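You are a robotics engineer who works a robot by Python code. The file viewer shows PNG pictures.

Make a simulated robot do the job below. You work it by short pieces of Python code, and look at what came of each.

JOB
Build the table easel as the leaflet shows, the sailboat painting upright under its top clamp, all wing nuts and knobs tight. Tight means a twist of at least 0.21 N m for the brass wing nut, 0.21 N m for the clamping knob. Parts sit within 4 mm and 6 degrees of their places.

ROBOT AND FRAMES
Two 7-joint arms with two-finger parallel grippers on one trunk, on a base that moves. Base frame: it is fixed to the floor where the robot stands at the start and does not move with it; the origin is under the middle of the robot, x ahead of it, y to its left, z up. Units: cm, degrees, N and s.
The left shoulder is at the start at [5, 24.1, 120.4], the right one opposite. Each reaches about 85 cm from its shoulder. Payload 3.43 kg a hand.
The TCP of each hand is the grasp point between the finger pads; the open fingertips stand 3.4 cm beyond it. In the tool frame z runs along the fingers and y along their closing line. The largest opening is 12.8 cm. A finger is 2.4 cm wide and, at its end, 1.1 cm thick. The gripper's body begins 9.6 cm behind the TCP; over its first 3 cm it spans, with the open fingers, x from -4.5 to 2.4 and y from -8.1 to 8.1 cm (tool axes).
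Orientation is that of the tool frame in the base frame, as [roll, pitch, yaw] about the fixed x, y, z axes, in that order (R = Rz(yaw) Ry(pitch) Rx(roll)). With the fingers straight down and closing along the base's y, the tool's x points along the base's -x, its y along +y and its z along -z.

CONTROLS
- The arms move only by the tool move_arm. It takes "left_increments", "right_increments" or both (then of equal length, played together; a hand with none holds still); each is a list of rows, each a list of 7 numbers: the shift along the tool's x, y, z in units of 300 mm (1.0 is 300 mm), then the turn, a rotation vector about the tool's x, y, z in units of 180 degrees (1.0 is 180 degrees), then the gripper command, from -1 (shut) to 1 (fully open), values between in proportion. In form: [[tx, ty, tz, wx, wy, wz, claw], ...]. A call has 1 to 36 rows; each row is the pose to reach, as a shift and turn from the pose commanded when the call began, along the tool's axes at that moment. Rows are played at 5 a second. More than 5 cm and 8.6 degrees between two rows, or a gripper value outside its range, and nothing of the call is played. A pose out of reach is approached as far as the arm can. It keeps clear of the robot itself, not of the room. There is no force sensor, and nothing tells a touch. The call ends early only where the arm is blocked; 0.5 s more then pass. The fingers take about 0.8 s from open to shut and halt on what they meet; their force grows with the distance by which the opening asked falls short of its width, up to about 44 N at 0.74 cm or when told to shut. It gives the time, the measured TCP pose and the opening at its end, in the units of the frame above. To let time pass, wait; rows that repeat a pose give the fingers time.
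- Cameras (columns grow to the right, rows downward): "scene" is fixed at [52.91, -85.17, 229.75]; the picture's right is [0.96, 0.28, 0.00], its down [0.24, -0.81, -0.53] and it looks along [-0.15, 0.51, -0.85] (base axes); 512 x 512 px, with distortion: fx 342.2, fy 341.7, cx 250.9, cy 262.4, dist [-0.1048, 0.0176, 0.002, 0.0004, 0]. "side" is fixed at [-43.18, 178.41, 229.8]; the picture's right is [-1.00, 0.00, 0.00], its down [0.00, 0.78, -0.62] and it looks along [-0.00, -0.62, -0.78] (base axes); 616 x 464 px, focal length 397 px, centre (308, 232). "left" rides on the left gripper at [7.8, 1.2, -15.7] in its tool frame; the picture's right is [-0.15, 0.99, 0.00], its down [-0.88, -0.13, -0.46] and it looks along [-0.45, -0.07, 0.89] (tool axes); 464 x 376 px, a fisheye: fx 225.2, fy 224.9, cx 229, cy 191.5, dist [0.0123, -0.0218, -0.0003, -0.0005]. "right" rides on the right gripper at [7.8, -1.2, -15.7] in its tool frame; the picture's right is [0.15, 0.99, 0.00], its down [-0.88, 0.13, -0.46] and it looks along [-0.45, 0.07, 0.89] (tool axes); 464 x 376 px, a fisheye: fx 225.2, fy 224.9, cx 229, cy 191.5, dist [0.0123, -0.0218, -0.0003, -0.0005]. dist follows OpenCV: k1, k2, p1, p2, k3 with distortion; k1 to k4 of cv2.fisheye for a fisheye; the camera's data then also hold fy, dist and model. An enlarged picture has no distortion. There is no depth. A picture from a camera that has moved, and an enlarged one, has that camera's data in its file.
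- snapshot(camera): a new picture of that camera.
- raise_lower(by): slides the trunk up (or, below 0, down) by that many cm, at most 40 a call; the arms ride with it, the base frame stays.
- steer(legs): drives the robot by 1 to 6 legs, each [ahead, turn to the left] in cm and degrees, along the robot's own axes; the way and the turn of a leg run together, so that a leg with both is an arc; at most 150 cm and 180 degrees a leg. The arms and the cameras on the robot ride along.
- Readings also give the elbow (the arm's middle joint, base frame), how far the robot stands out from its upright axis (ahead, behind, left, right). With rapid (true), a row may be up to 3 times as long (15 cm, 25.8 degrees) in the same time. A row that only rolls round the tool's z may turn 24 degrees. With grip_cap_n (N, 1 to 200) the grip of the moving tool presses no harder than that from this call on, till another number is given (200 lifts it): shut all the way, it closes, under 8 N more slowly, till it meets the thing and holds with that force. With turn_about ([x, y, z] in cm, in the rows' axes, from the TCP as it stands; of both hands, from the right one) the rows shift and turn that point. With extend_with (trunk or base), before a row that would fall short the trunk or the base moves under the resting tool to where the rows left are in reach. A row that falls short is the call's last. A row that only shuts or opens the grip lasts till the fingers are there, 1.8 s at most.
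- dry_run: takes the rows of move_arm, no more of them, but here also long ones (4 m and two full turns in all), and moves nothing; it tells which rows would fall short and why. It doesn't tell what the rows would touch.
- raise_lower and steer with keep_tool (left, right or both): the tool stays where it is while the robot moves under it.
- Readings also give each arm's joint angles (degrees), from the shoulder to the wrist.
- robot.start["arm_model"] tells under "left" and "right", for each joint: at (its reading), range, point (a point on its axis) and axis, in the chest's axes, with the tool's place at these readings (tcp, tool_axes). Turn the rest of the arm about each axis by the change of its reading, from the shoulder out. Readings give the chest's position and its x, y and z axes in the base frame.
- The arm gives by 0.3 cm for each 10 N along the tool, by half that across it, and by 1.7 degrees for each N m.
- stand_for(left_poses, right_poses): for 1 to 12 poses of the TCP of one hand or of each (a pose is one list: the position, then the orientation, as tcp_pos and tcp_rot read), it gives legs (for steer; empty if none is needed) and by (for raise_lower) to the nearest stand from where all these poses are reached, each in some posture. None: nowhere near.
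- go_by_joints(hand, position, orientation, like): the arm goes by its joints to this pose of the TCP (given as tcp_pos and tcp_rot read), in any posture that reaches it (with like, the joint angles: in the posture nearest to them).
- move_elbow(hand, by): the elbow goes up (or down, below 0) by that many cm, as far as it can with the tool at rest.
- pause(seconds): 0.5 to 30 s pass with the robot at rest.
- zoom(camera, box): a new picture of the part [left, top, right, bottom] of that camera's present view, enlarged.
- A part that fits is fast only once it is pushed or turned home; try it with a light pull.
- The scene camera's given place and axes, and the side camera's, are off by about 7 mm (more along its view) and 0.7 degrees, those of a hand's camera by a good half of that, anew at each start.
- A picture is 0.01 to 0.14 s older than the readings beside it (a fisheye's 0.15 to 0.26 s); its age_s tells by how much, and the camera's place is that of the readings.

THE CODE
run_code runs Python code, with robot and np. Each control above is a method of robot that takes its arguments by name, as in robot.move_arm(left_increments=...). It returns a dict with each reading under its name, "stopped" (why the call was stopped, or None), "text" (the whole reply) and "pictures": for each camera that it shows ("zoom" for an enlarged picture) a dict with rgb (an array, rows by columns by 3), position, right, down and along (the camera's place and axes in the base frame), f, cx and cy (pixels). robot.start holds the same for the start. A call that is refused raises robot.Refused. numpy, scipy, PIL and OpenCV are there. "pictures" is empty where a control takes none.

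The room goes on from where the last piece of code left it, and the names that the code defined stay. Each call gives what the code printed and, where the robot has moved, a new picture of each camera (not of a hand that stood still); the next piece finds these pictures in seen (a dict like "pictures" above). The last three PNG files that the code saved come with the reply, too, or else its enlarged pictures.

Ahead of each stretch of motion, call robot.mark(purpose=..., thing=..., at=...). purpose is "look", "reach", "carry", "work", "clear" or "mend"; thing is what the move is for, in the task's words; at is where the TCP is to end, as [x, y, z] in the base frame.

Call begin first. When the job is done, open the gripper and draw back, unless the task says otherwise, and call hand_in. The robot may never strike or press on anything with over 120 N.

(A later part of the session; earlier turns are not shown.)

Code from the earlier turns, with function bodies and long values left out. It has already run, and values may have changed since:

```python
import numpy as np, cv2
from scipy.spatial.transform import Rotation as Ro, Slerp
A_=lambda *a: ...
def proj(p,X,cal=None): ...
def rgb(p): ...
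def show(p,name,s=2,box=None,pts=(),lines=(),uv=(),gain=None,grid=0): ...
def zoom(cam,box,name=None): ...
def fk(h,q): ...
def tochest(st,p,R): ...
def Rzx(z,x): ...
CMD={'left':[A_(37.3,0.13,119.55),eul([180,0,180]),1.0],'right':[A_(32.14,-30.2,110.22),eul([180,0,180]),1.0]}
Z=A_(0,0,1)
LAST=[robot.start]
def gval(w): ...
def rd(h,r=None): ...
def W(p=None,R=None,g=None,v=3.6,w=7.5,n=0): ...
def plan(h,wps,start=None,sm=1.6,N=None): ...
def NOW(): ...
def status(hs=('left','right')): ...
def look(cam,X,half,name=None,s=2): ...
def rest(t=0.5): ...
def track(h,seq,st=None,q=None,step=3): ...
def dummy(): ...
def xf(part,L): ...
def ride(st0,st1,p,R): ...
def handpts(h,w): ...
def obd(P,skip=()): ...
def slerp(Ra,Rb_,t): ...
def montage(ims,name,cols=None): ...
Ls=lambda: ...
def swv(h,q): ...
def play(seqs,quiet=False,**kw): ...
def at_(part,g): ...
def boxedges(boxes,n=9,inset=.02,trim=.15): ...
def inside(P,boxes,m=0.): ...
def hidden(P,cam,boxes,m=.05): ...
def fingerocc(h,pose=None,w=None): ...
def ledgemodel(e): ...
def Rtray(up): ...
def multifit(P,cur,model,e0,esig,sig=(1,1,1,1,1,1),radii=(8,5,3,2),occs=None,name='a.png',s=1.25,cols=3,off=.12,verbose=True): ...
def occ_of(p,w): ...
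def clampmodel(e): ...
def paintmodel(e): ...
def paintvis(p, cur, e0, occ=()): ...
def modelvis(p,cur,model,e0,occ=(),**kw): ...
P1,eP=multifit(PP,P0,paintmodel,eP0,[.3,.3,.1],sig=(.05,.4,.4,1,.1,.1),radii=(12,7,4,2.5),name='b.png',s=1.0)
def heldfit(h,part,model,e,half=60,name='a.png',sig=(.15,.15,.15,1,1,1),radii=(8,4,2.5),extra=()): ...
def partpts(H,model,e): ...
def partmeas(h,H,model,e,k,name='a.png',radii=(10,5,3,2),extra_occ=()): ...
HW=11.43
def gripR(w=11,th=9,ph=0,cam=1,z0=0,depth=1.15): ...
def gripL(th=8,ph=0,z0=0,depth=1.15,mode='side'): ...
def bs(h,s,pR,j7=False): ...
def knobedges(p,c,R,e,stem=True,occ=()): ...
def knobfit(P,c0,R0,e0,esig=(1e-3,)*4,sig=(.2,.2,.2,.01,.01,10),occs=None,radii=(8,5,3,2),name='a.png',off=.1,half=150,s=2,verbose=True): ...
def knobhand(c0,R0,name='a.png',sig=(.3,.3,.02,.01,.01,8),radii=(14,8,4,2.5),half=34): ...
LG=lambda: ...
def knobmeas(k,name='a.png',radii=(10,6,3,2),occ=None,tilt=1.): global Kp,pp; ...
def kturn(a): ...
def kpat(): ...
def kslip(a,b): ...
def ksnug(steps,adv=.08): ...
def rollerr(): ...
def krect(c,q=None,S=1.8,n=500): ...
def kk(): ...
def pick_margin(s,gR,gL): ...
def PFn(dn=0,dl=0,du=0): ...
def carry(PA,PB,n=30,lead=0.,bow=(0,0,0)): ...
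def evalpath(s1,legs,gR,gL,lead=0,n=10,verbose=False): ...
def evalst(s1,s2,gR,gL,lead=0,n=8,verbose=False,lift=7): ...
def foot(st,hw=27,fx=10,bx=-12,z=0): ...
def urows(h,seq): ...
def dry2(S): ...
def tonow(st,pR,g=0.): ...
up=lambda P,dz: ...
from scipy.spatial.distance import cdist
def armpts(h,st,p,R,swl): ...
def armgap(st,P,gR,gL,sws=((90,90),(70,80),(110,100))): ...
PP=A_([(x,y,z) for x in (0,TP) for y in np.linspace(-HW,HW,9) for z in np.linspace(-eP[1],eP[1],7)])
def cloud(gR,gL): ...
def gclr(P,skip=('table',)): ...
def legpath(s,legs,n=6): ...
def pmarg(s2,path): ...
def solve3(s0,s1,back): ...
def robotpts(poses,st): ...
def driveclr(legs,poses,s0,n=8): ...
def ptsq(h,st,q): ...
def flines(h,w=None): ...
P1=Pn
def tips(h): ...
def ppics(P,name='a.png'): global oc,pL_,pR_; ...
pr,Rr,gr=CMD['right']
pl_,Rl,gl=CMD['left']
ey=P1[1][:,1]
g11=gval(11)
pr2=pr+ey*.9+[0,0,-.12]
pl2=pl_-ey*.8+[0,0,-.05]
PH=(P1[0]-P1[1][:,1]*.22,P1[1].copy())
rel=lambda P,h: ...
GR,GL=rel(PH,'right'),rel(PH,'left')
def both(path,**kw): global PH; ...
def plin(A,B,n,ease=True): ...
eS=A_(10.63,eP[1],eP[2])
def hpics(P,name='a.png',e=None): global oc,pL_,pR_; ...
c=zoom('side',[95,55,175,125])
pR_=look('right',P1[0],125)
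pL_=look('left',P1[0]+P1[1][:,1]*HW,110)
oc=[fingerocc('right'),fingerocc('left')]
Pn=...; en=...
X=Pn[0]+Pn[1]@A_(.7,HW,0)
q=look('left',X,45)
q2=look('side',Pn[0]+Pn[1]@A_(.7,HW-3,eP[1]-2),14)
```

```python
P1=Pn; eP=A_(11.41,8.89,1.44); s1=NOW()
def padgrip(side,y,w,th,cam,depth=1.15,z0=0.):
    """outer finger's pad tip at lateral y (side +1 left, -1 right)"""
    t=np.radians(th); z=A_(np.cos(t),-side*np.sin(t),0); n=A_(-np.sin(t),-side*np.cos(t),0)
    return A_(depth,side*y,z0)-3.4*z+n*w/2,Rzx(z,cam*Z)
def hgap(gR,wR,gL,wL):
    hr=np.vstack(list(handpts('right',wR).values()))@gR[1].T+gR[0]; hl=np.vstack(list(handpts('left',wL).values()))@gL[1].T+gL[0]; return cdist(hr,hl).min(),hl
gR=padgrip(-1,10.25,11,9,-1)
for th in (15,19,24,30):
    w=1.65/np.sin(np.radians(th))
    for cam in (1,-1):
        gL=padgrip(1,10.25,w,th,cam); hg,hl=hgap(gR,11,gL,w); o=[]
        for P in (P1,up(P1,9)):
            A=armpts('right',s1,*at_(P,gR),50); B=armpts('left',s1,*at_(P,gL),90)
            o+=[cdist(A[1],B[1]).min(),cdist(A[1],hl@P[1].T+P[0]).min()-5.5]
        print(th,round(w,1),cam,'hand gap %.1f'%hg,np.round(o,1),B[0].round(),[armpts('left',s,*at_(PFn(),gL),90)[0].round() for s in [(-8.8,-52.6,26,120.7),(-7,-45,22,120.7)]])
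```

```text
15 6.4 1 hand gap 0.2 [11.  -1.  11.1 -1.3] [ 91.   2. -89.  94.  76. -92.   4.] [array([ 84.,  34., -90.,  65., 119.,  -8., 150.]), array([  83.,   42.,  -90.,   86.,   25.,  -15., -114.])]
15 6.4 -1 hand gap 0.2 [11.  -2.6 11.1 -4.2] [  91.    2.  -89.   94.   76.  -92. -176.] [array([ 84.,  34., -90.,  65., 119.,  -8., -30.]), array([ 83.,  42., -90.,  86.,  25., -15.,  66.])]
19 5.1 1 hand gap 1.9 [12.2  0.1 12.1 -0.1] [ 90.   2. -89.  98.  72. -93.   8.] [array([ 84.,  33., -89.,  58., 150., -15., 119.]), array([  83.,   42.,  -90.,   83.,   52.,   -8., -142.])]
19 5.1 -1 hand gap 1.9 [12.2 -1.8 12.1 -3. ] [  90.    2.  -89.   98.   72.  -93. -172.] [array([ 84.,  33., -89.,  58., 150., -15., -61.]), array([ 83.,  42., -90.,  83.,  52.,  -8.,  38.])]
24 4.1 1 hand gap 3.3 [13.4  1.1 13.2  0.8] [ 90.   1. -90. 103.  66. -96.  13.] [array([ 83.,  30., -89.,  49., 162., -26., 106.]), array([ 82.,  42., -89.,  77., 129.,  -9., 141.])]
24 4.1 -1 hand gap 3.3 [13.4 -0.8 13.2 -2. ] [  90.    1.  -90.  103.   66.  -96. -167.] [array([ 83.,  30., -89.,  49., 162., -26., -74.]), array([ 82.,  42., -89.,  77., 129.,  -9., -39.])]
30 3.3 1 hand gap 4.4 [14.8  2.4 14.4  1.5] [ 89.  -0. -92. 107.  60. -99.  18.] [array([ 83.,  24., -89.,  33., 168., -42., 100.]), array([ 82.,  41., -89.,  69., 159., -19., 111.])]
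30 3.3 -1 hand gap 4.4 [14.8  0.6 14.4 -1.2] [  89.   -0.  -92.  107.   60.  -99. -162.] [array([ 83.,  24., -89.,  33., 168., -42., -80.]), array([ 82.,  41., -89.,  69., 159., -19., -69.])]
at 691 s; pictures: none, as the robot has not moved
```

```python
wR,thR,wL,thL=9.2,10.5,4.7,21; YS=10.25
gR=padgrip(-1,YS,wR,thR,-1); gL=padgrip(1,YS,wL,thL,1,depth=1.1); print(hgap(gR,wR,gL,wL)[0])
def cloud(gR,gL):
    hr=np.vstack(list(handpts('right',wR).values()))@gR[1].T+gR[0]; hl=np.vstack(list(handpts('left',wL).values()))@gL[1].T+gL[0]
    return {'paint':PP,'R':hr,'L':hl}
CL=cloud(gR,gL)
LIM=A_(robot.start['arm_model']['left']['range'])
def tr_(h,st,poses,q): return track(h,[(p,R,0) for p,R in poses],st,q)[:,:7]
def lin2(A,B,n): return [(A[0]+(B[0]-A[0])*i/n,slerp(A[1],B[1],i/n)) for i in range(1,n+1)]
q0={}
for h,g in (('right',gR),('left',gL)):
    T=tr_(h,s1,lin2(CMD[h][:2],at_(P1,g),14)+[at_(P,g) for P in lin2(P1,up(P1,9),4)],A_(LAST[0][h+'_joint angles'])); q0[h]=T[-1]; print(h,T[13].round(),T[-1].round())
def simcarry(s2,lead=.2,bow=(-4,-2,4),verbose=False,n=36,dn=-8):
    PA=ride(s1,s2,*up(P1,9)); path=carry(PA,PFn(dn,0,1.2),n,lead,bow)+lin2(PFn(dn,0,1.2),PFn(0,0,1.2),4)+[PFn()]; out=[]
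    for h,g in (('right',gR),('left',gL)):
        ps=[at_(P,g) for P in path]; T=tr_(h,s2,ps,q0[h]); err=max(np.linalg.norm(fk(h,q)[0]-tochest(s2,*pR)[0])+10*np.abs(fk(h,q)[1]-tochest(s2,*pR)[1]).max() for q,pR in zip(T,ps))
        mg=np.minimum(T-LIM[:,0],LIM[:,1]-T); mg[:,3]=np.minimum(T[:,3]-15,LIM[3,1]-T[:,3])
        out.append('%s m %.0f (q%d) step %.0f err %.2f end %s'%(h[0],mg.min(),mg.min(0).argmin()+1,np.abs(np.diff(T,axis=0)).max(),err,T[-1].round().astype(int)))
        if verbose: print(T[::3].round())
    c=min((gclr(P) for P in path[:n-2:3]),key=lambda v:v[0])
    return ' | '.join(out)+' | clr %.1f %s %s'%c
for s2 in [(-8.8,-52.6,26),(-5,-52,30),(-8.5,-50.4,22),(-9,-46,18),(-9,-46,26),(-5,-46,26),(-8,-42,20),(-8,-38,20),(-8,-38,12)]:
    print(s2,simcarry((*s2,120.7)))
```

```text
4.315138088609791
right [  73.   -8.  -50.   27.   50. -102.  -64.] [  80.   -7.  -47.   32.   52. -112.  -61.]
left [  91.   -1. -107.   98.   68.  -79.   16.] [ 99.   1. -98. 100.  77. -85.  13.]
(-8.8, -52.6, 26) r m 1 (q6) step 5 err 0.12 end [ 59  -5 -53  70 -24 -72  66] | l m 13 (q3) step 8 err 0.02 end [ 102   26 -133   55   55   25 -115] | clr 5.7 ledgeM paint
(-5, -52, 30) r m 1 (q6) step 6 err 0.22 end [ 58   3 -57  84 -22 -83  68] | l m 19 (q3) step 7 err 0.02 end [ 102   28 -127   63   52   21 -118] | clr 2.7 nutRlo R
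(-8.5, -50.4, 22) r m 1 (q6) step 5 err 0.15 end [ 58  -6 -54  72 -23 -71  65] | l m 21 (q4) step 6 err 0.02 end [  99   38 -119   68   44   14 -117] | clr 5.1 ledgeM paint
(-9, -46, 18) r m 1 (q6) step 5 err 0.19 end [ 56  -4 -54  77 -21 -70  62] | l m 18 (q4) step 6 err 0.02 end [  92   46 -104   79   24    1 -106] | clr 4.6 ledgeM paint
(-9, -46, 26) r m 1 (q6) step 6 err 0.23 end [ 54   7 -52  87 -20 -76  62] | l m 24 (q4) step 7 err 0.02 end [  94   30 -109   67   31    7 -108] | clr 4.0 ledgeM R
(-5, -46, 26) r m 1 (q6) step 6 err 0.30 end [ 55   8 -58  94 -20 -84  66] | l m 18 (q4) step 6 err 0.02 end [  92   39 -104   80   26    2 -107] | clr 0.6 ledgeM R
(-8, -42, 20) r m 1 (q6) step 6 err 0.27 end [ 53   6 -53  91 -19 -75  61] | l m 18 (q4) step 6 err 0.02 end [  90   42 -101   84   13   -6  -96] | clr 2.2 nutRlo R
(-8, -38, 20) r m 1 (q6) step 6 err 0.31 end [ 50  12 -51  99 -17 -76  59] | l m 18 (q4) step 6 err 0.02 end [  90   40 -101   88    5  -12  -88] | clr 0.9 ledgeM R
(-8, -38, 12) r m 1 (q6) step 6 err 0.27 end [ 52   2 -53  90 -18 -70  57] | l m 12 (q4) step 5 err 0.02 end [  92   53 -104   97    1  -16  -83] | clr 2.1 ledgeM paint
at 691 s; pictures: none, as the robot has not moved
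```

```python
print(swv('right',A_(LAST[0]['right_joint angles'])),LAST[0]['right_elbow'])
for sw in (70,80,90,100):
    A=armpts('right',s1,*CMD['right'][:2],sw); print(sw,A[2].round(1),A[0].round())
    T=tr_('right',s1,lin2(CMD['right'][:2],at_(P1,gR),6)+[at_(P,gR) for P in lin2(P1,up(P1,9),4)],A[0]); q0['right']=T[-1]; print('  ',T[5].round(),T[-1].round())
    for s2 in [(-8.8,-52.6,26),(-8.5,-50.4,22),(-10,-48,22)]:
        print('  ',s2,simcarry((*s2,120.7)))
```

```text
44.97530477074211 [52.98, -71.75, 111.84]
70 [ 53.9 -73.  115.3] [ 79.  -1. -73.  37.  75. -99. -56.]
   [ 78.  -5. -73.  27.  74. -97. -61.] [  86.   -3.  -71.   32.   77. -106.  -58.]
   (-8.8, -52.6, 26) r m 9 (q6) step 6 err 0.02 end [ 74   2 -77  70  -5 -76  83] | l m 13 (q3) step 8 err 0.02 end [ 102   26 -133   55   55   25 -115] | clr 5.7 ledgeM paint
   (-8.5, -50.4, 22) r m 9 (q6) step 6 err 0.02 end [ 73   1 -77  72  -5 -75  82] | l m 21 (q4) step 6 err 0.02 end [  99   38 -119   68   44   14 -117] | clr 5.1 ledgeM paint
   (-10, -48, 22) r m 9 (q6) step 6 err 0.02 end [ 72   5 -75  75  -6 -74  80] | l m 23 (q4) step 7 err 0.02 end [  96   36 -113   67   36   10 -111] | clr 5.4 ledgeM paint
80 [ 54.2 -73.3 116.6] [ 82.   0. -82.  37.  84. -96. -56.]
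   [ 81.  -4. -83.  27.  84. -95. -61.] [  89.   -3.  -80.   32.   87. -103.  -58.]
   (-8.8, -52.6, 26) r m 12 (q6) step 7 err 0.02 end [ 81   3 -88  70   3 -76  91] | l m 13 (q3) step 8 err 0.02 end [ 102   26 -133   55   55   25 -115] | clr 5.7 ledgeM paint
   (-8.5, -50.4, 22) r m 12 (q6) step 7 err 0.02 end [ 81   2 -87  72   3 -75  90] | l m 21 (q4) step 6 err 0.02 end [  99   38 -119   68   44   14 -117] | clr 5.1 ledgeM paint
   (-10, -48, 22) r m 12 (q6) step 7 err 0.02 end [ 79   7 -86  75   2 -74  88] | l m 23 (q4) step 7 err 0.02 end [  96   36 -113   67   36   10 -111] | clr 5.4 ledgeM paint
90 [ 54.4 -73.3 118. ] [ 85.   0. -92.  37.  94. -93. -55.]
   [ 83.  -4. -92.  27.  94. -92. -61.] [  91.   -2.  -90.   32.   96. -100.  -58.]
   (-8.8, -52.6, 26) r m 15 (q6) step 8 err 0.02 end [ 89   3 -99  70  12 -75  99] | l m 13 (q3) step 8 err 0.02 end [ 102   26 -133   55   55   25 -115] | clr 5.7 ledgeM paint
   (-8.5, -50.4, 22) r m 15 (q6) step 8 err 0.02 end [ 88   1 -99  72  12 -74  98] | l m 21 (q4) step 6 err 0.02 end [  99   38 -119   68   44   14 -117] | clr 5.1 ledgeM paint
   (-10, -48, 22) r m 15 (q6) step 8 err 0.02 end [ 87   6 -97  75  10 -74  97] | l m 23 (q4) step 7 err 0.02 end [  96   36 -113   67   36   10 -111] | clr 5.4 ledgeM paint
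100 [ 54.4 -73.2 119.3] [  88.   -0. -101.   37.  103.  -89.  -56.]
   [  85.   -5. -102.   27.  103.  -90.  -61.] [ 94.  -3. -99.  32. 106. -98. -58.]
   (-8.8, -52.6, 26) r m 17 (q6) step 9 err 0.02 end [  97    1 -111   70   22  -73  107] | l m 13 (q3) step 8 err 0.02 end [ 102   26 -133   55   55   25 -115] | clr 5.7 ledgeM paint
   (-8.5, -50.4, 22) r m 17 (q6) step 9 err 0.02 end [  97   -1 -111   72   21  -72  107] | l m 21 (q4) step 6 err 0.02 end [  99   38 -119   68   44   14 -117] | clr 5.1 ledgeM paint
   (-10, -48, 22) r m 17 (q6) step 9 err 0.02 end [  96    4 -109   75   19  -71  106] | l m 23 (q4) step 7 err 0.02 end [  96   36 -113   67   36   10 -111] | clr 5.4 ledgeM paint
at 691 s; pictures: none, as the robot has not moved
```

```python
ey=P1[1][:,1]
tR=at_(P1,gR); tL=at_(P1,gL); oR=(tR[0]-ey*.15+[0,0,.27],tR[1]); oL=(tL[0]+ey*(11.41-YS+.55),tL[1])
sL=plan('left',[W(oL[0]+[0,0,4.2]+ey*.3,slerp(CMD['left'][1],oL[1],.55),gval(6)),W(oL[0]+[0,0,3],oL[1],gval(wL)),W(*oL,gval(wL),v=1.)])
sR=plan('right',[W(oR[0]+[0,0,2.3],oR[1],gval(12.4),v=.5),W(*oR,gval(12.4),v=.8)])
sR=[tuple(CMD['right'])]*max(0,len(sL)-len(sR)-2)+sR; print(len(sL),len(sR))
for i,(p,R,g) in enumerate(sL):
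    pr_,Rr_,_=sR[min(i,len(sR)-1)]; w=(g+1)*6.4
    X=(A_([(x,s*(w/2+t),3.4) for s in (1,-1) for t in (0,1.1) for x in (1.2,-1.2)])@R.T+p-P1[0])@P1[1]; over=X[X[:,1]<11.6]
    A=armpts('right',s1,pr_,Rr_,90); hl=np.vstack(list(handpts('left',w).values()))@R.T+p; hr=np.vstack(list(handpts('right',12).values()))@Rr_.T+pr_
    print(i,'tip over face %.1f'%(-over[:,0].max() if len(over) else 9),'hh %.1f'%cdist(hr,hl).min(),'ra-lh %.1f'%(cdist(A[1],hl).min()-5.5),'obst %.1f %s'%obd(hl,skip=('table',)))
print(dry2({'right':sR,'left':sL})); dummy()
```

```text
17 15
0 tip over face 1.1 hh 7.4 ra-lh 3.5 obst 4.6 clamp
1 tip over face 1.4 hh 7.4 ra-lh 3.1 obst 5.1 clamp
2 tip over face 1.7 hh 6.8 ra-lh 3.0 obst 5.6 clamp
3 tip over face 2.0 hh 5.9 ra-lh 2.9 obst 6.1 clamp
4 tip over face 2.4 hh 5.3 ra-lh 3.0 obst 6.8 clamp
5 tip over face 2.8 hh 5.0 ra-lh 3.2 obst 7.5 clamp
6 tip over face 4.0 hh 4.7 ra-lh 3.5 obst 8.3 clamp
7 tip over face 4.3 hh 4.3 ra-lh 3.7 obst 8.9 clamp
8 tip over face 4.2 hh 4.2 ra-lh 3.2 obst 9.4 clamp
9 tip over face 4.1 hh 4.4 ra-lh 2.7 obst 9.8 clamp
10 tip over face 3.9 hh 4.6 ra-lh 2.0 obst 10.3 clamp
11 tip over face 3.8 hh 4.8 ra-lh 1.7 obst 10.8 clamp
12 tip over face 3.5 hh 4.8 ra-lh 1.5 obst 11.0 clamp
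13 tip over face 2.7 hh 5.0 ra-lh 1.6 obst 10.9 clamp
14 tip over face 1.8 hh 4.9 ra-lh 2.1 obst 10.9 clamp
15 tip over face 0.9 hh 4.8 ra-lh 2.7 obst 10.8 clamp
16 tip over face 0.6 hh 4.8 ra-lh 3.0 obst 10.8 clamp
Traceback (most recent call last):
  File "code309", line 11, in <module>
    print(dry2({'right':sR,'left':sL})); dummy()
          ~~~~^^^^^^^^^^^^^^^^^^^^^^^^
  File "code287", line 10, in dry2
    r=robot.dry_run(**{h+'_increments':urows(h,s) for h,s in S.items()}); return r['text']
Refused: give rows for one hand, or as many for the one as for the other
at 691 s; pictures: none, as the robot has not moved
```

```python
n=max(len(sR),len(sL)); sR=[sR[0]]*(n-len(sR))+sR
print(dry2({'right':sR,'left':sL}))
robot.mark(purpose='mend',thing='sailboat painting',at=[float(v) for v in oR[0]])
r=robot.move_elbow(hand='right',by=6); LAST[0]=r; print(r['stopped'],r['right_elbow'],swv('right',A_(r['right_joint angles']))); status(['right','left'])
r=play({'right':sR,'left':sL}); rest(); print(tips('right')[[0,4,5,6]]); print(tips('left'))
ppics(P1)
```

```text
every row is in reach
None [54.39, -73.58, 118.38] 90.59357210410296
right t 692.5 pos [ 73.99 -55.07  92.17] err(tool) [-0.013  0.048 -0.133] [0.39 0.17 0.09] w 11.02 q [ 85   0 -92  38  94 -92 -55] chest z 121.06
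left t 692.5 pos [ 56.28 -55.46  91.31] err(tool) [ 0.028  0.015 -0.023] [-0.03  0.21 -0.06] w 8.04 q [ 82   6 -94  98  74 -88  95] chest z 121.06
right t 696.4 pos [ 74.56 -55.04  90.32] err(tool) [-0.057  0.025 -0.046] [ 0.07 -0.33 -0.14] w 12.45 q [ 83  -4 -92  27  93 -92 -61] chest z 120.83
left t 696.4 pos [ 57.11 -57.34  90.06] err(tool) [ 0.092 -0.083 -0.165] [-0.07 -0.14 -0.03] w 4.73 q [  90   -1 -106  101   66  -81   19] chest z 120.83
[[ -1.14   0.25  -1.15]
 [  1.12 -12.    -1.12]
 [  1.1  -11.99   1.28]
 [  1.32 -13.08  -1.12]]
[[-0.75  7.67  1.28]
 [-0.76  7.67 -1.12]
 [-1.15  6.64  1.28]
 [-1.15  6.64 -1.12]
 [ 0.96 12.08  1.28]
 [ 0.95 12.08 -1.12]
 [ 1.35 13.1   1.28]
 [ 1.35 13.11 -1.12]]
at 697 s; pictures: scene, right, left, side, a.png
```

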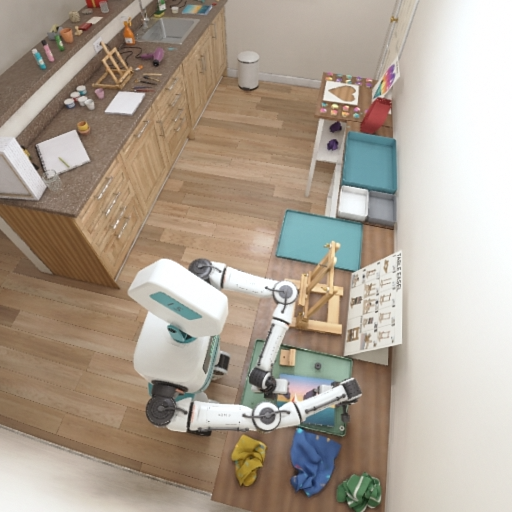

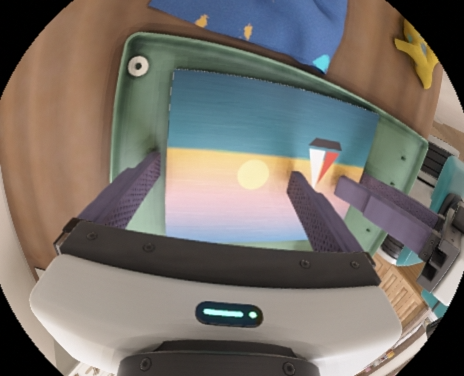

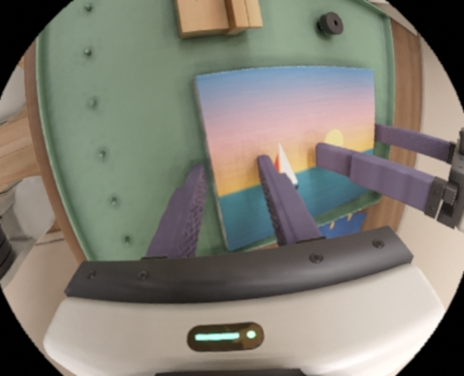

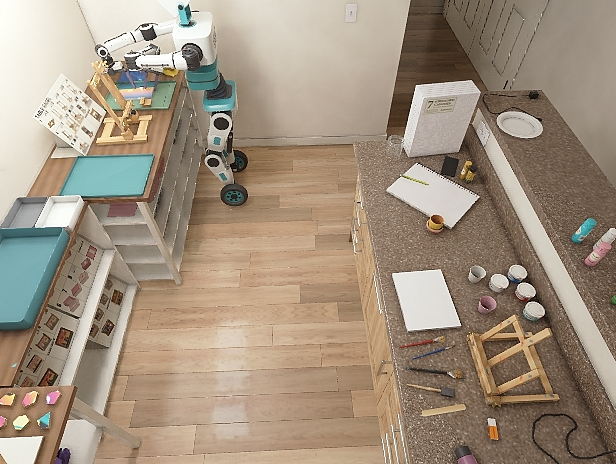

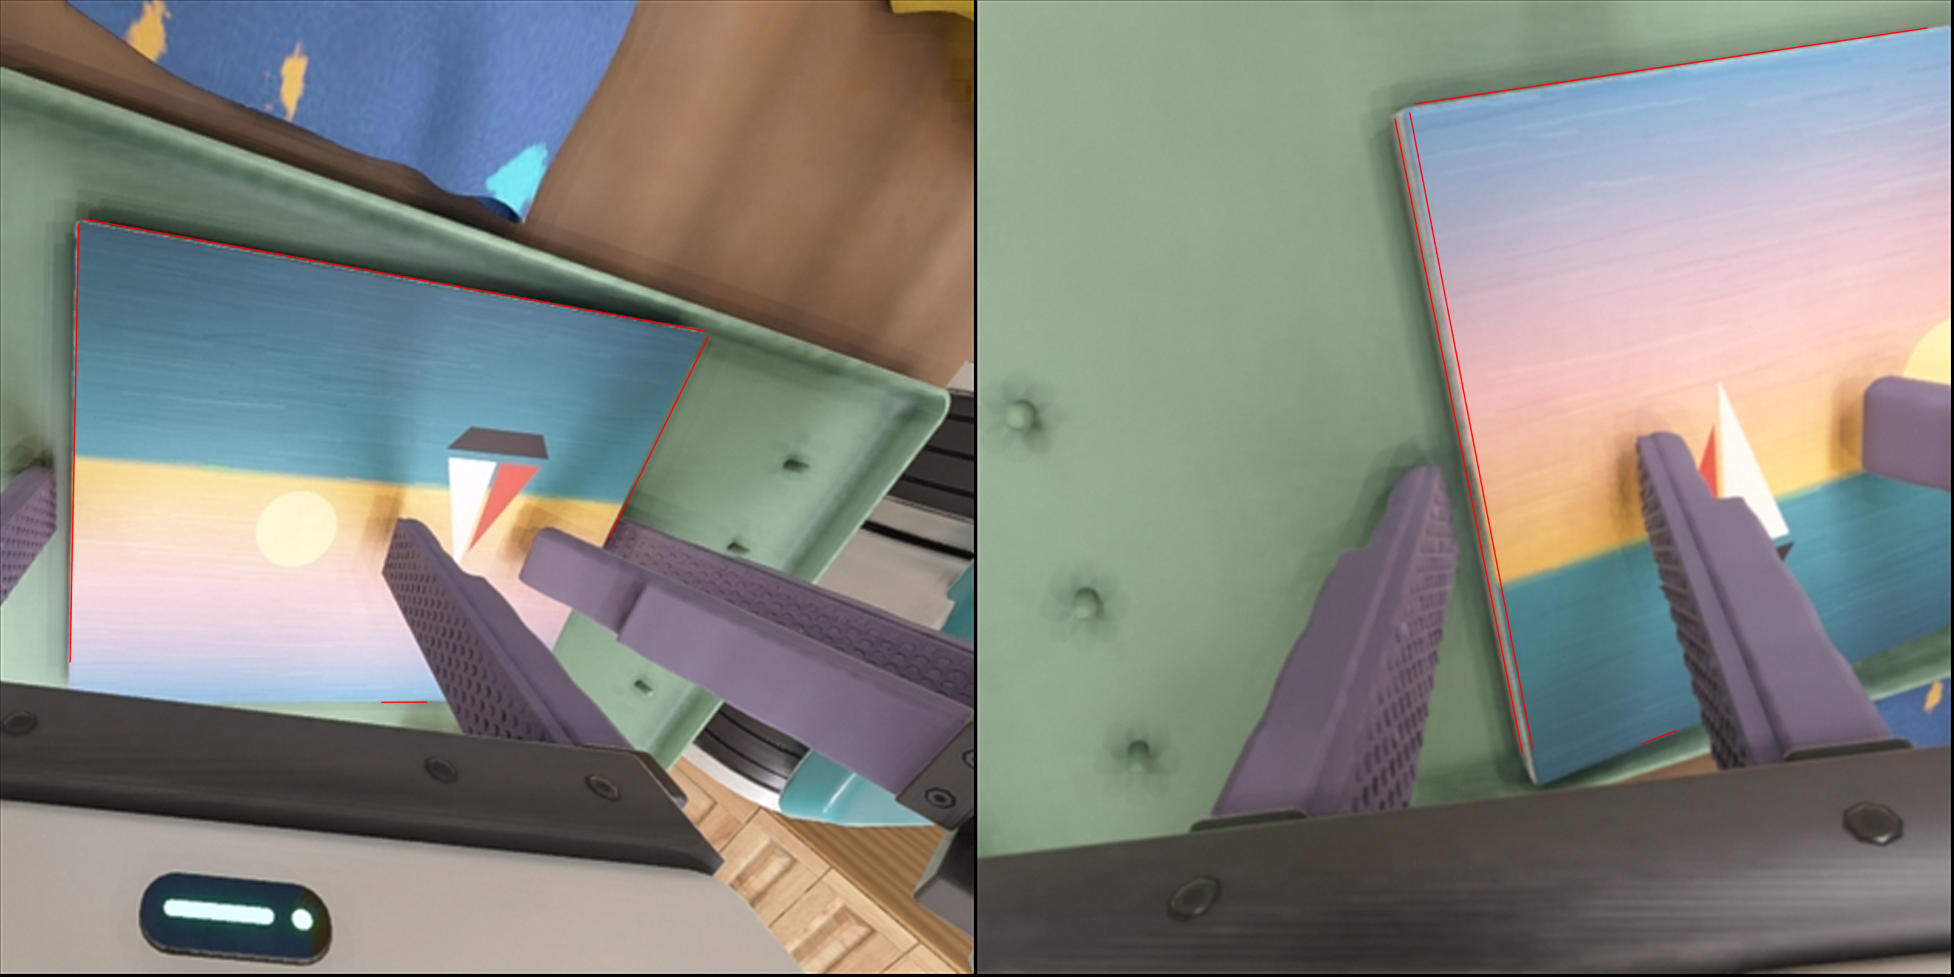

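```python
def load():
    o=[]
    for h in ('right','left'):
        p,R=rd(h); c=CMD[h]; e=c[1].T@(p-c[0]); r_=np.degrees(Ro.from_matrix(c[1].T@R).as_rotvec()); w=LAST[0][h+'_gripper_width']
        o.append('%s dy %.2f dz %.2f rx %.2f dw %.2f'%(h,e[1],e[2],r_[0],w-(c[2]+1)*6.4))
    t=[tips('right')[4],tips('left')[4]]
    print(' | '.join(o),'| tips',t[0][:2],t[1][:2],'compress %.2f'%(22.82-t[1][1]+t[0][1]))
load()
robot.mark(purpose='reach',thing='sailboat painting',at=[float(v) for v in tR[0]])
for y,w in ((11.0,10.75),(10.6,9.95),(10.25,9.2)):
    a=at_(P1,padgrip(-1,y,w,thR,-1,depth=1.2)); b=at_(P1,padgrip(1,y,wL,thL,1,depth=1.22))
    r=play({'right':[(*x,gval(w)) for x in lin2(CMD['right'][:2],a,2)],'left':[(*x,gval(wL)) for x in lin2(CMD['left'][:2],b,2)]},quiet=True); rest(); load()
ppics(P1)
```

```text
right dy 0.02 dz -0.06 rx 0.07 dw 0.05 | left dy -0.05 dz -0.19 rx -0.17 dw 0.03 | tips [  1.12 -12.  ] [ 0.96 12.08] compress -1.26
right dy -0.06 dz -0.19 rx 0.77 dw 0.14 | left dy -0.11 dz -0.19 rx 0.43 dw 0.03 | tips [  0.97 -11.22] [ 1.09 11.22] compress 0.38
right dy -0.13 dz -0.10 rx 0.67 dw 0.05 | left dy -0.16 dz -0.18 rx 0.43 dw 0.05 | tips [  1.08 -10.82] [ 1.12 10.87] compress 1.13
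right dy -0.13 dz -0.30 rx 0.57 dw 0.01 | left dy -0.26 dz -0.28 rx 0.43 dw 0.04 | tips [  0.89 -10.47] [ 1.05 10.64] compress 1.71
at 702 s; pictures: scene, right, left, side, a.png
```

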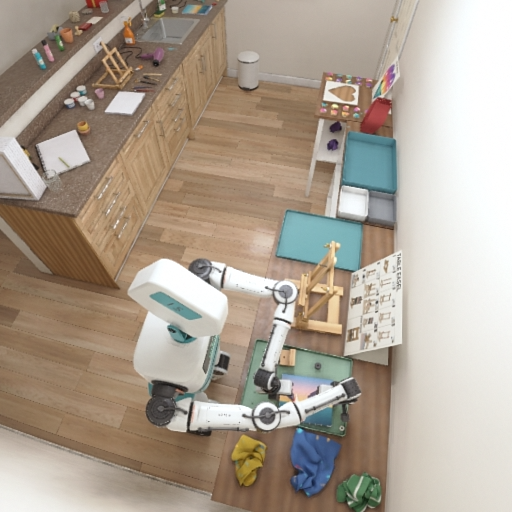

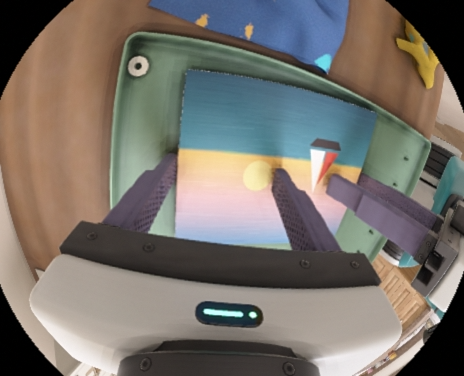

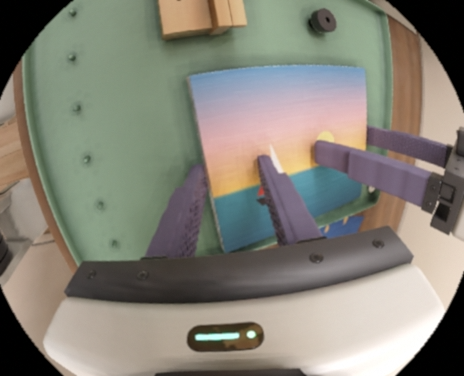

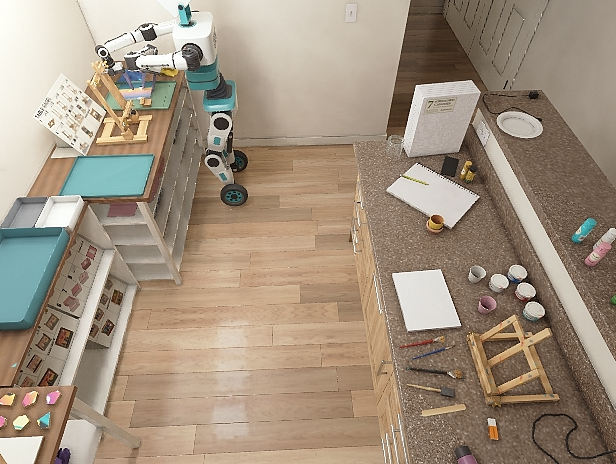

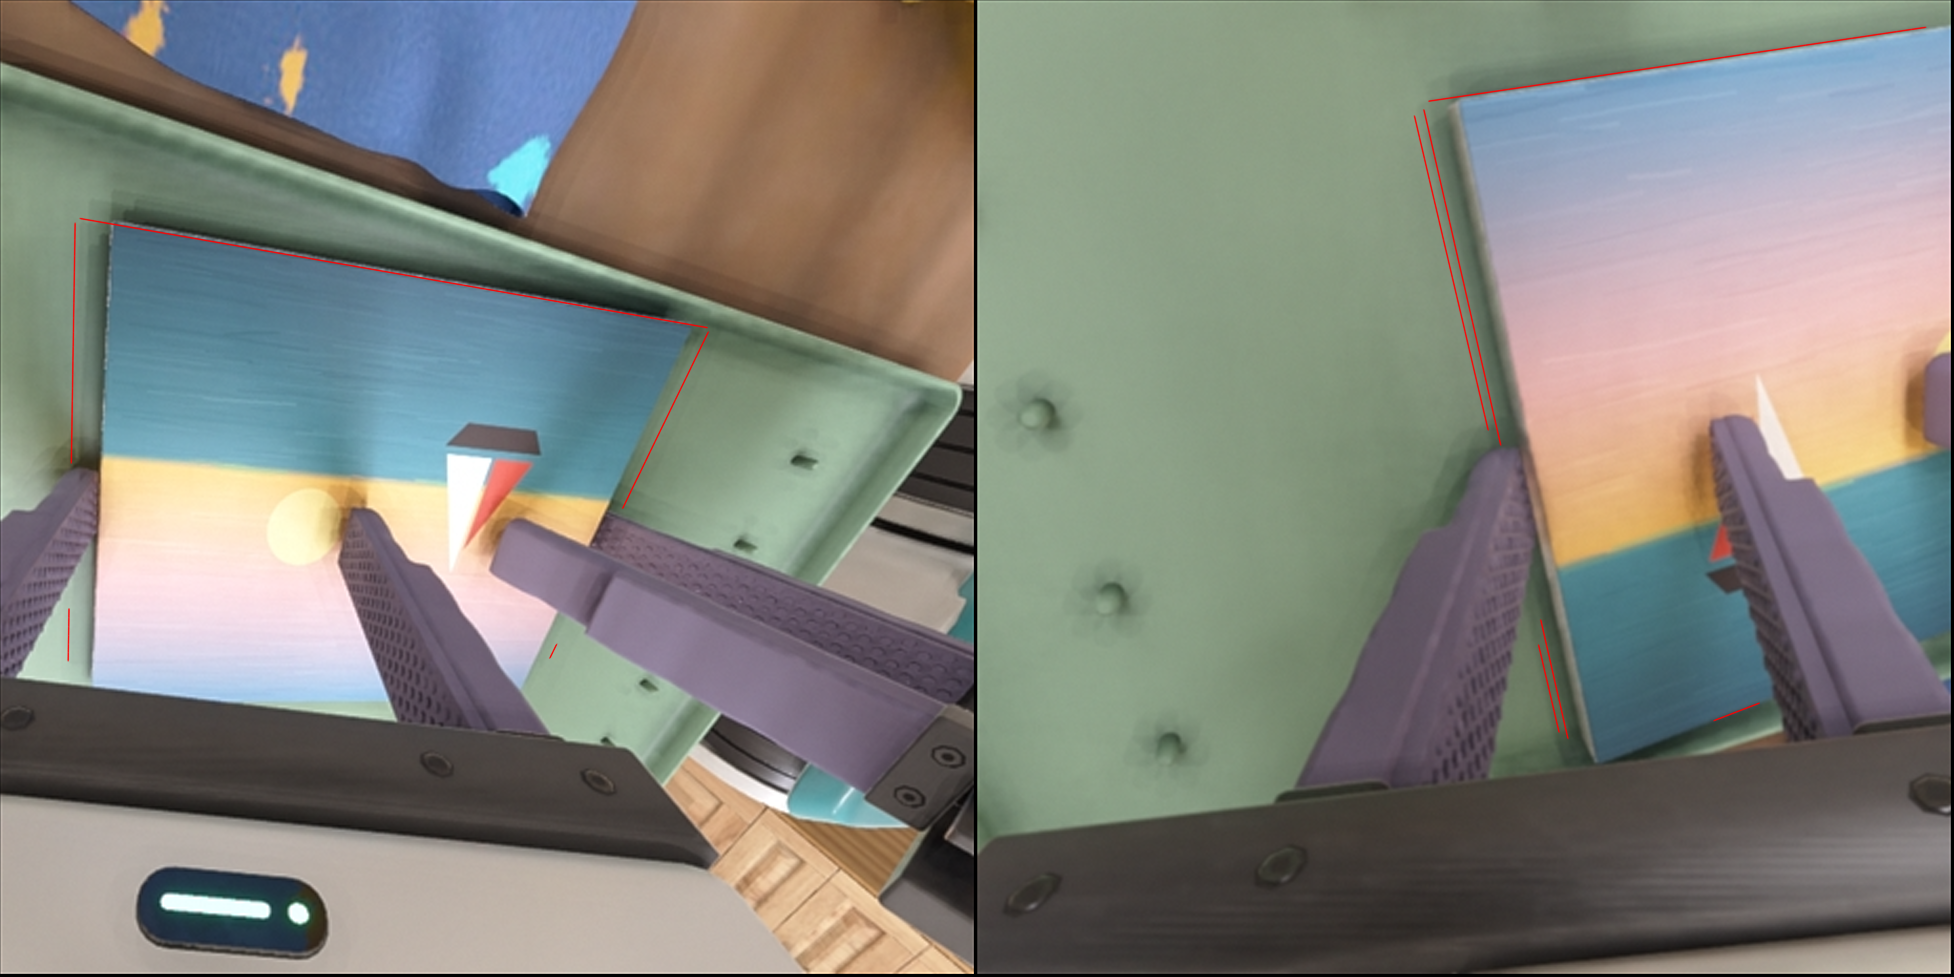

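```python
PH=(P1[0]+P1[1][:,1]*.08,P1[1].copy()); GR,GL=rel(PH,'right'),rel(PH,'left'); eS=A_(10.55,eP[1],eP[2])
robot.mark(purpose='carry',thing='sailboat painting',at=[float(v) for v in CMD['right'][0]+[0,0,9]])
both(plin(PH,up(PH,2.2),6)); rest(); load(); hpics(PH)
c=zoom('side',[95,55,175,125]); montage([show(c,None,2.2,lines=xf(PH,modelvis(c,PH,paintmodel,eS)(eS)))],'b.png')
```

```text
right t 703.6 pos [ 74.61 -54.98  92.25] err(tool) [-0.109 -0.169 -0.133] [0.27 0.24 0.07] w 9.2 q [ 85  -4 -91  28  93 -94 -60] chest z 120.83
left t 703.6 pos [ 58.86 -57.14  91.98] err(tool) [ 0.057 -0.09  -0.002] [ 0.13 -0.24 -0.07] w 4.72 q [  91    0 -103   99   69  -81   15] chest z 120.83
right dy -0.18 dz -0.14 rx 0.37 dw 0.00 | left dy -0.08 dz -0.01 rx 0.13 dw 0.02 | tips [ -1.13 -10.47] [-0.95 10.35] compress 2.00
at 704 s; pictures: scene, right, left, side, a.png, b.png
```

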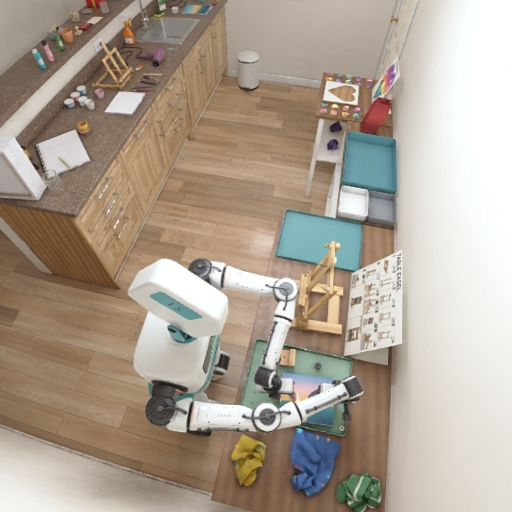

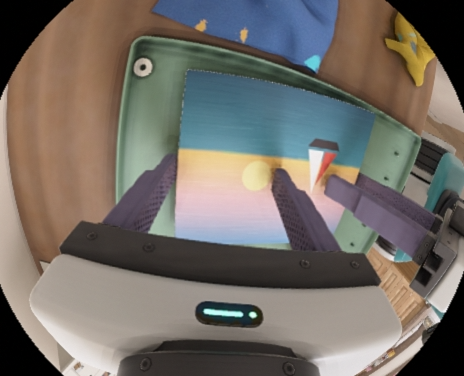

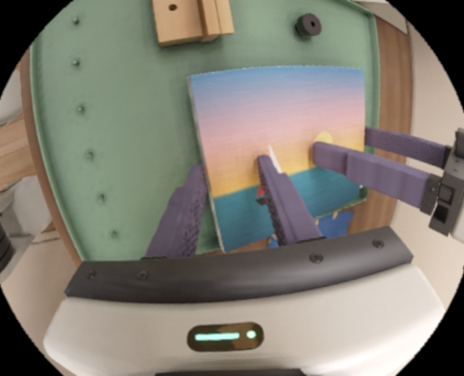

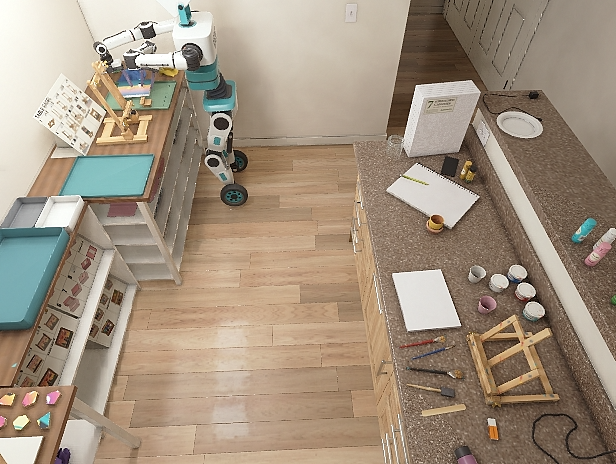

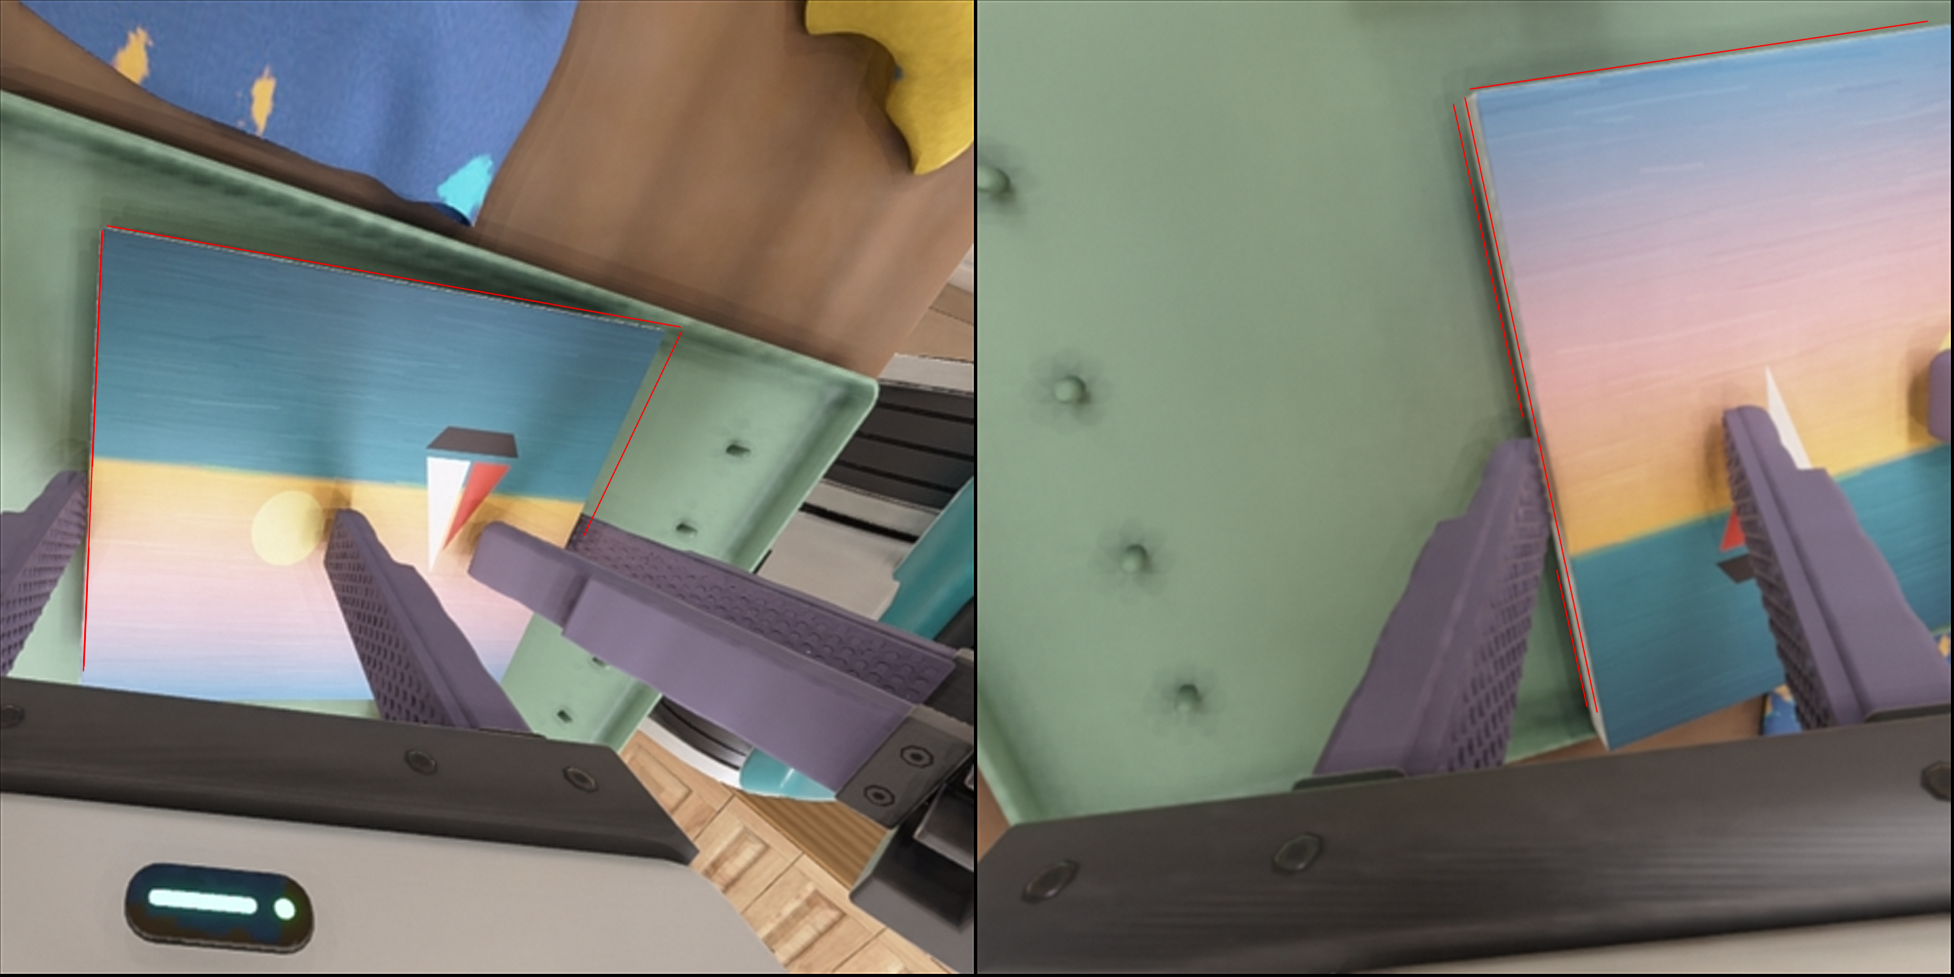

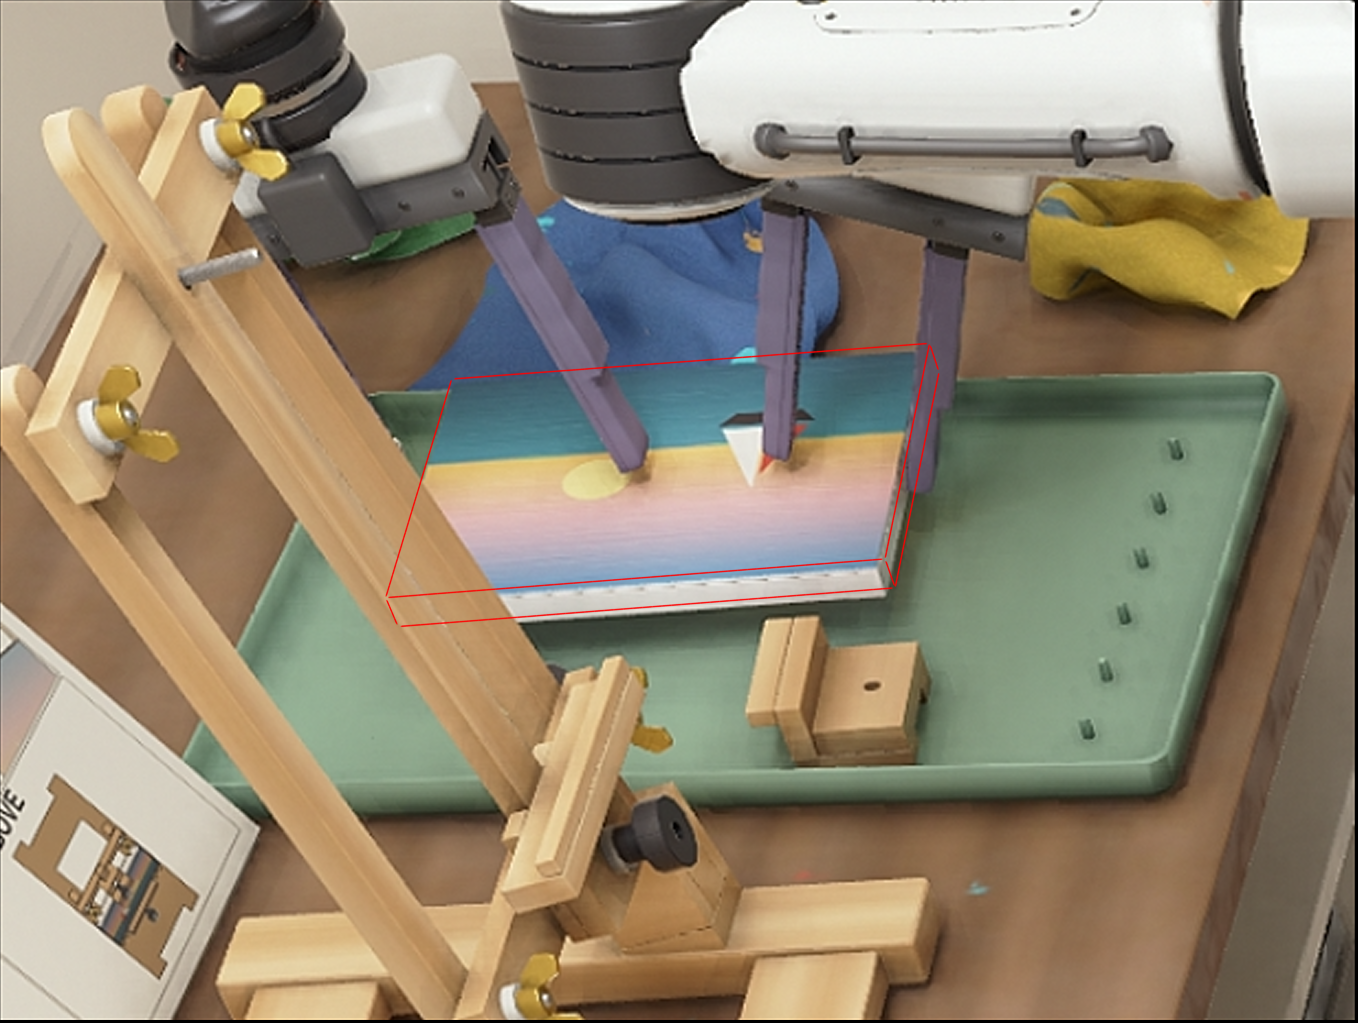

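```python
def inhand(P,verbose=True,name=None):
    """painting pose in the world from both hand cameras, and the finger depths on it"""
    pR_=look('right',P[0],125); pL_=look('left',P[0]+P[1][:,1]*3,150); oc=[fingerocc('right'),fingerocc('left')]
    c,e=multifit([pR_,pL_],P,paintmodel,eS,[.4,.02,.02],sig=(.4,.4,.4,1.5,1.5,1.5),occs=[oc,oc],radii=(10,6,3,2),name=name,off=.03,s=2,cols=2,verbose=False)
    o=[]
    for h in ('right','left'):
        p,R=rd(h); w=LAST[0][h+'_gripper_width']; X=A_([(0,s*w/2,3.4) for s in (1,-1)])@R.T+p; X=(X-c[0])@c[1]; o.append(X[np.argsort(-np.abs(X[:,1]))].round(2).tolist())
    if verbose: print('shift',(P[1].T@(c[0]-P[0])).round(2),'turn',np.degrees(Ro.from_matrix(P[1].T@c[1]).as_rotvec()).round(2),'e',e.round(2),'tips R',o[0],'L',o[1])
    return c,e,(pR_,pL_)
c0,e0,Q0=inhand(PH); rest(5); load(); c1,e1,Q1=inhand(PH,name='a.png')
for p,q in zip(Q0,Q1):
    a=rgb(p).astype(float).mean(2); b=rgb(q).astype(float).mean(2)
    import cv2
    u,v=proj(p,PH[0]+PH[1]@A_(0,5,-1.5) if p['cam']=='right' else PH[0]+PH[1]@A_(0,9,-1)).astype(int); u=int(np.clip(u,45,a.shape[1]-45)); v=int(np.clip(v,45,a.shape[0]-45))
    print(p['cam'],cv2.phaseCorrelate(a[v-40:v+40,u-40:u+40],b[v-40:v+40,u-40:u+40]))
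```

```text
shift [ 0.34 -0.14  0.63] turn [ 0.33 -0.23 -0.65] e [10.49  9.47  0.11] tips R [[0.85, -10.41, -0.5], [-0.87, -1.37, -0.53]] L [[0.78, 10.41, -0.67], [-0.85, 5.98, -0.63]]
right dy -0.18 dz -0.13 rx 0.37 dw 0.00 | left dy -0.09 dz -0.00 rx 0.13 dw 0.02 | tips [ -1.12 -10.47] [-0.94 10.36] compress 1.99
shift [ 0.4  -0.11  0.34] turn [ 0.31 -0.3  -0.57] e [10.52  9.19  0.16] tips R [[0.78, -10.44, -0.21], [-0.92, -1.4, -0.24]] L [[0.75, 10.39, -0.38], [-0.89, 5.97, -0.34]]
right ((0.06618615969488673, -0.03012876451207802), 1.0062218000399044)
left ((0.020409263742365624, -0.015452914794806816), 1.0084747355198014)
at 709 s; pictures: scene, side, a.png
```

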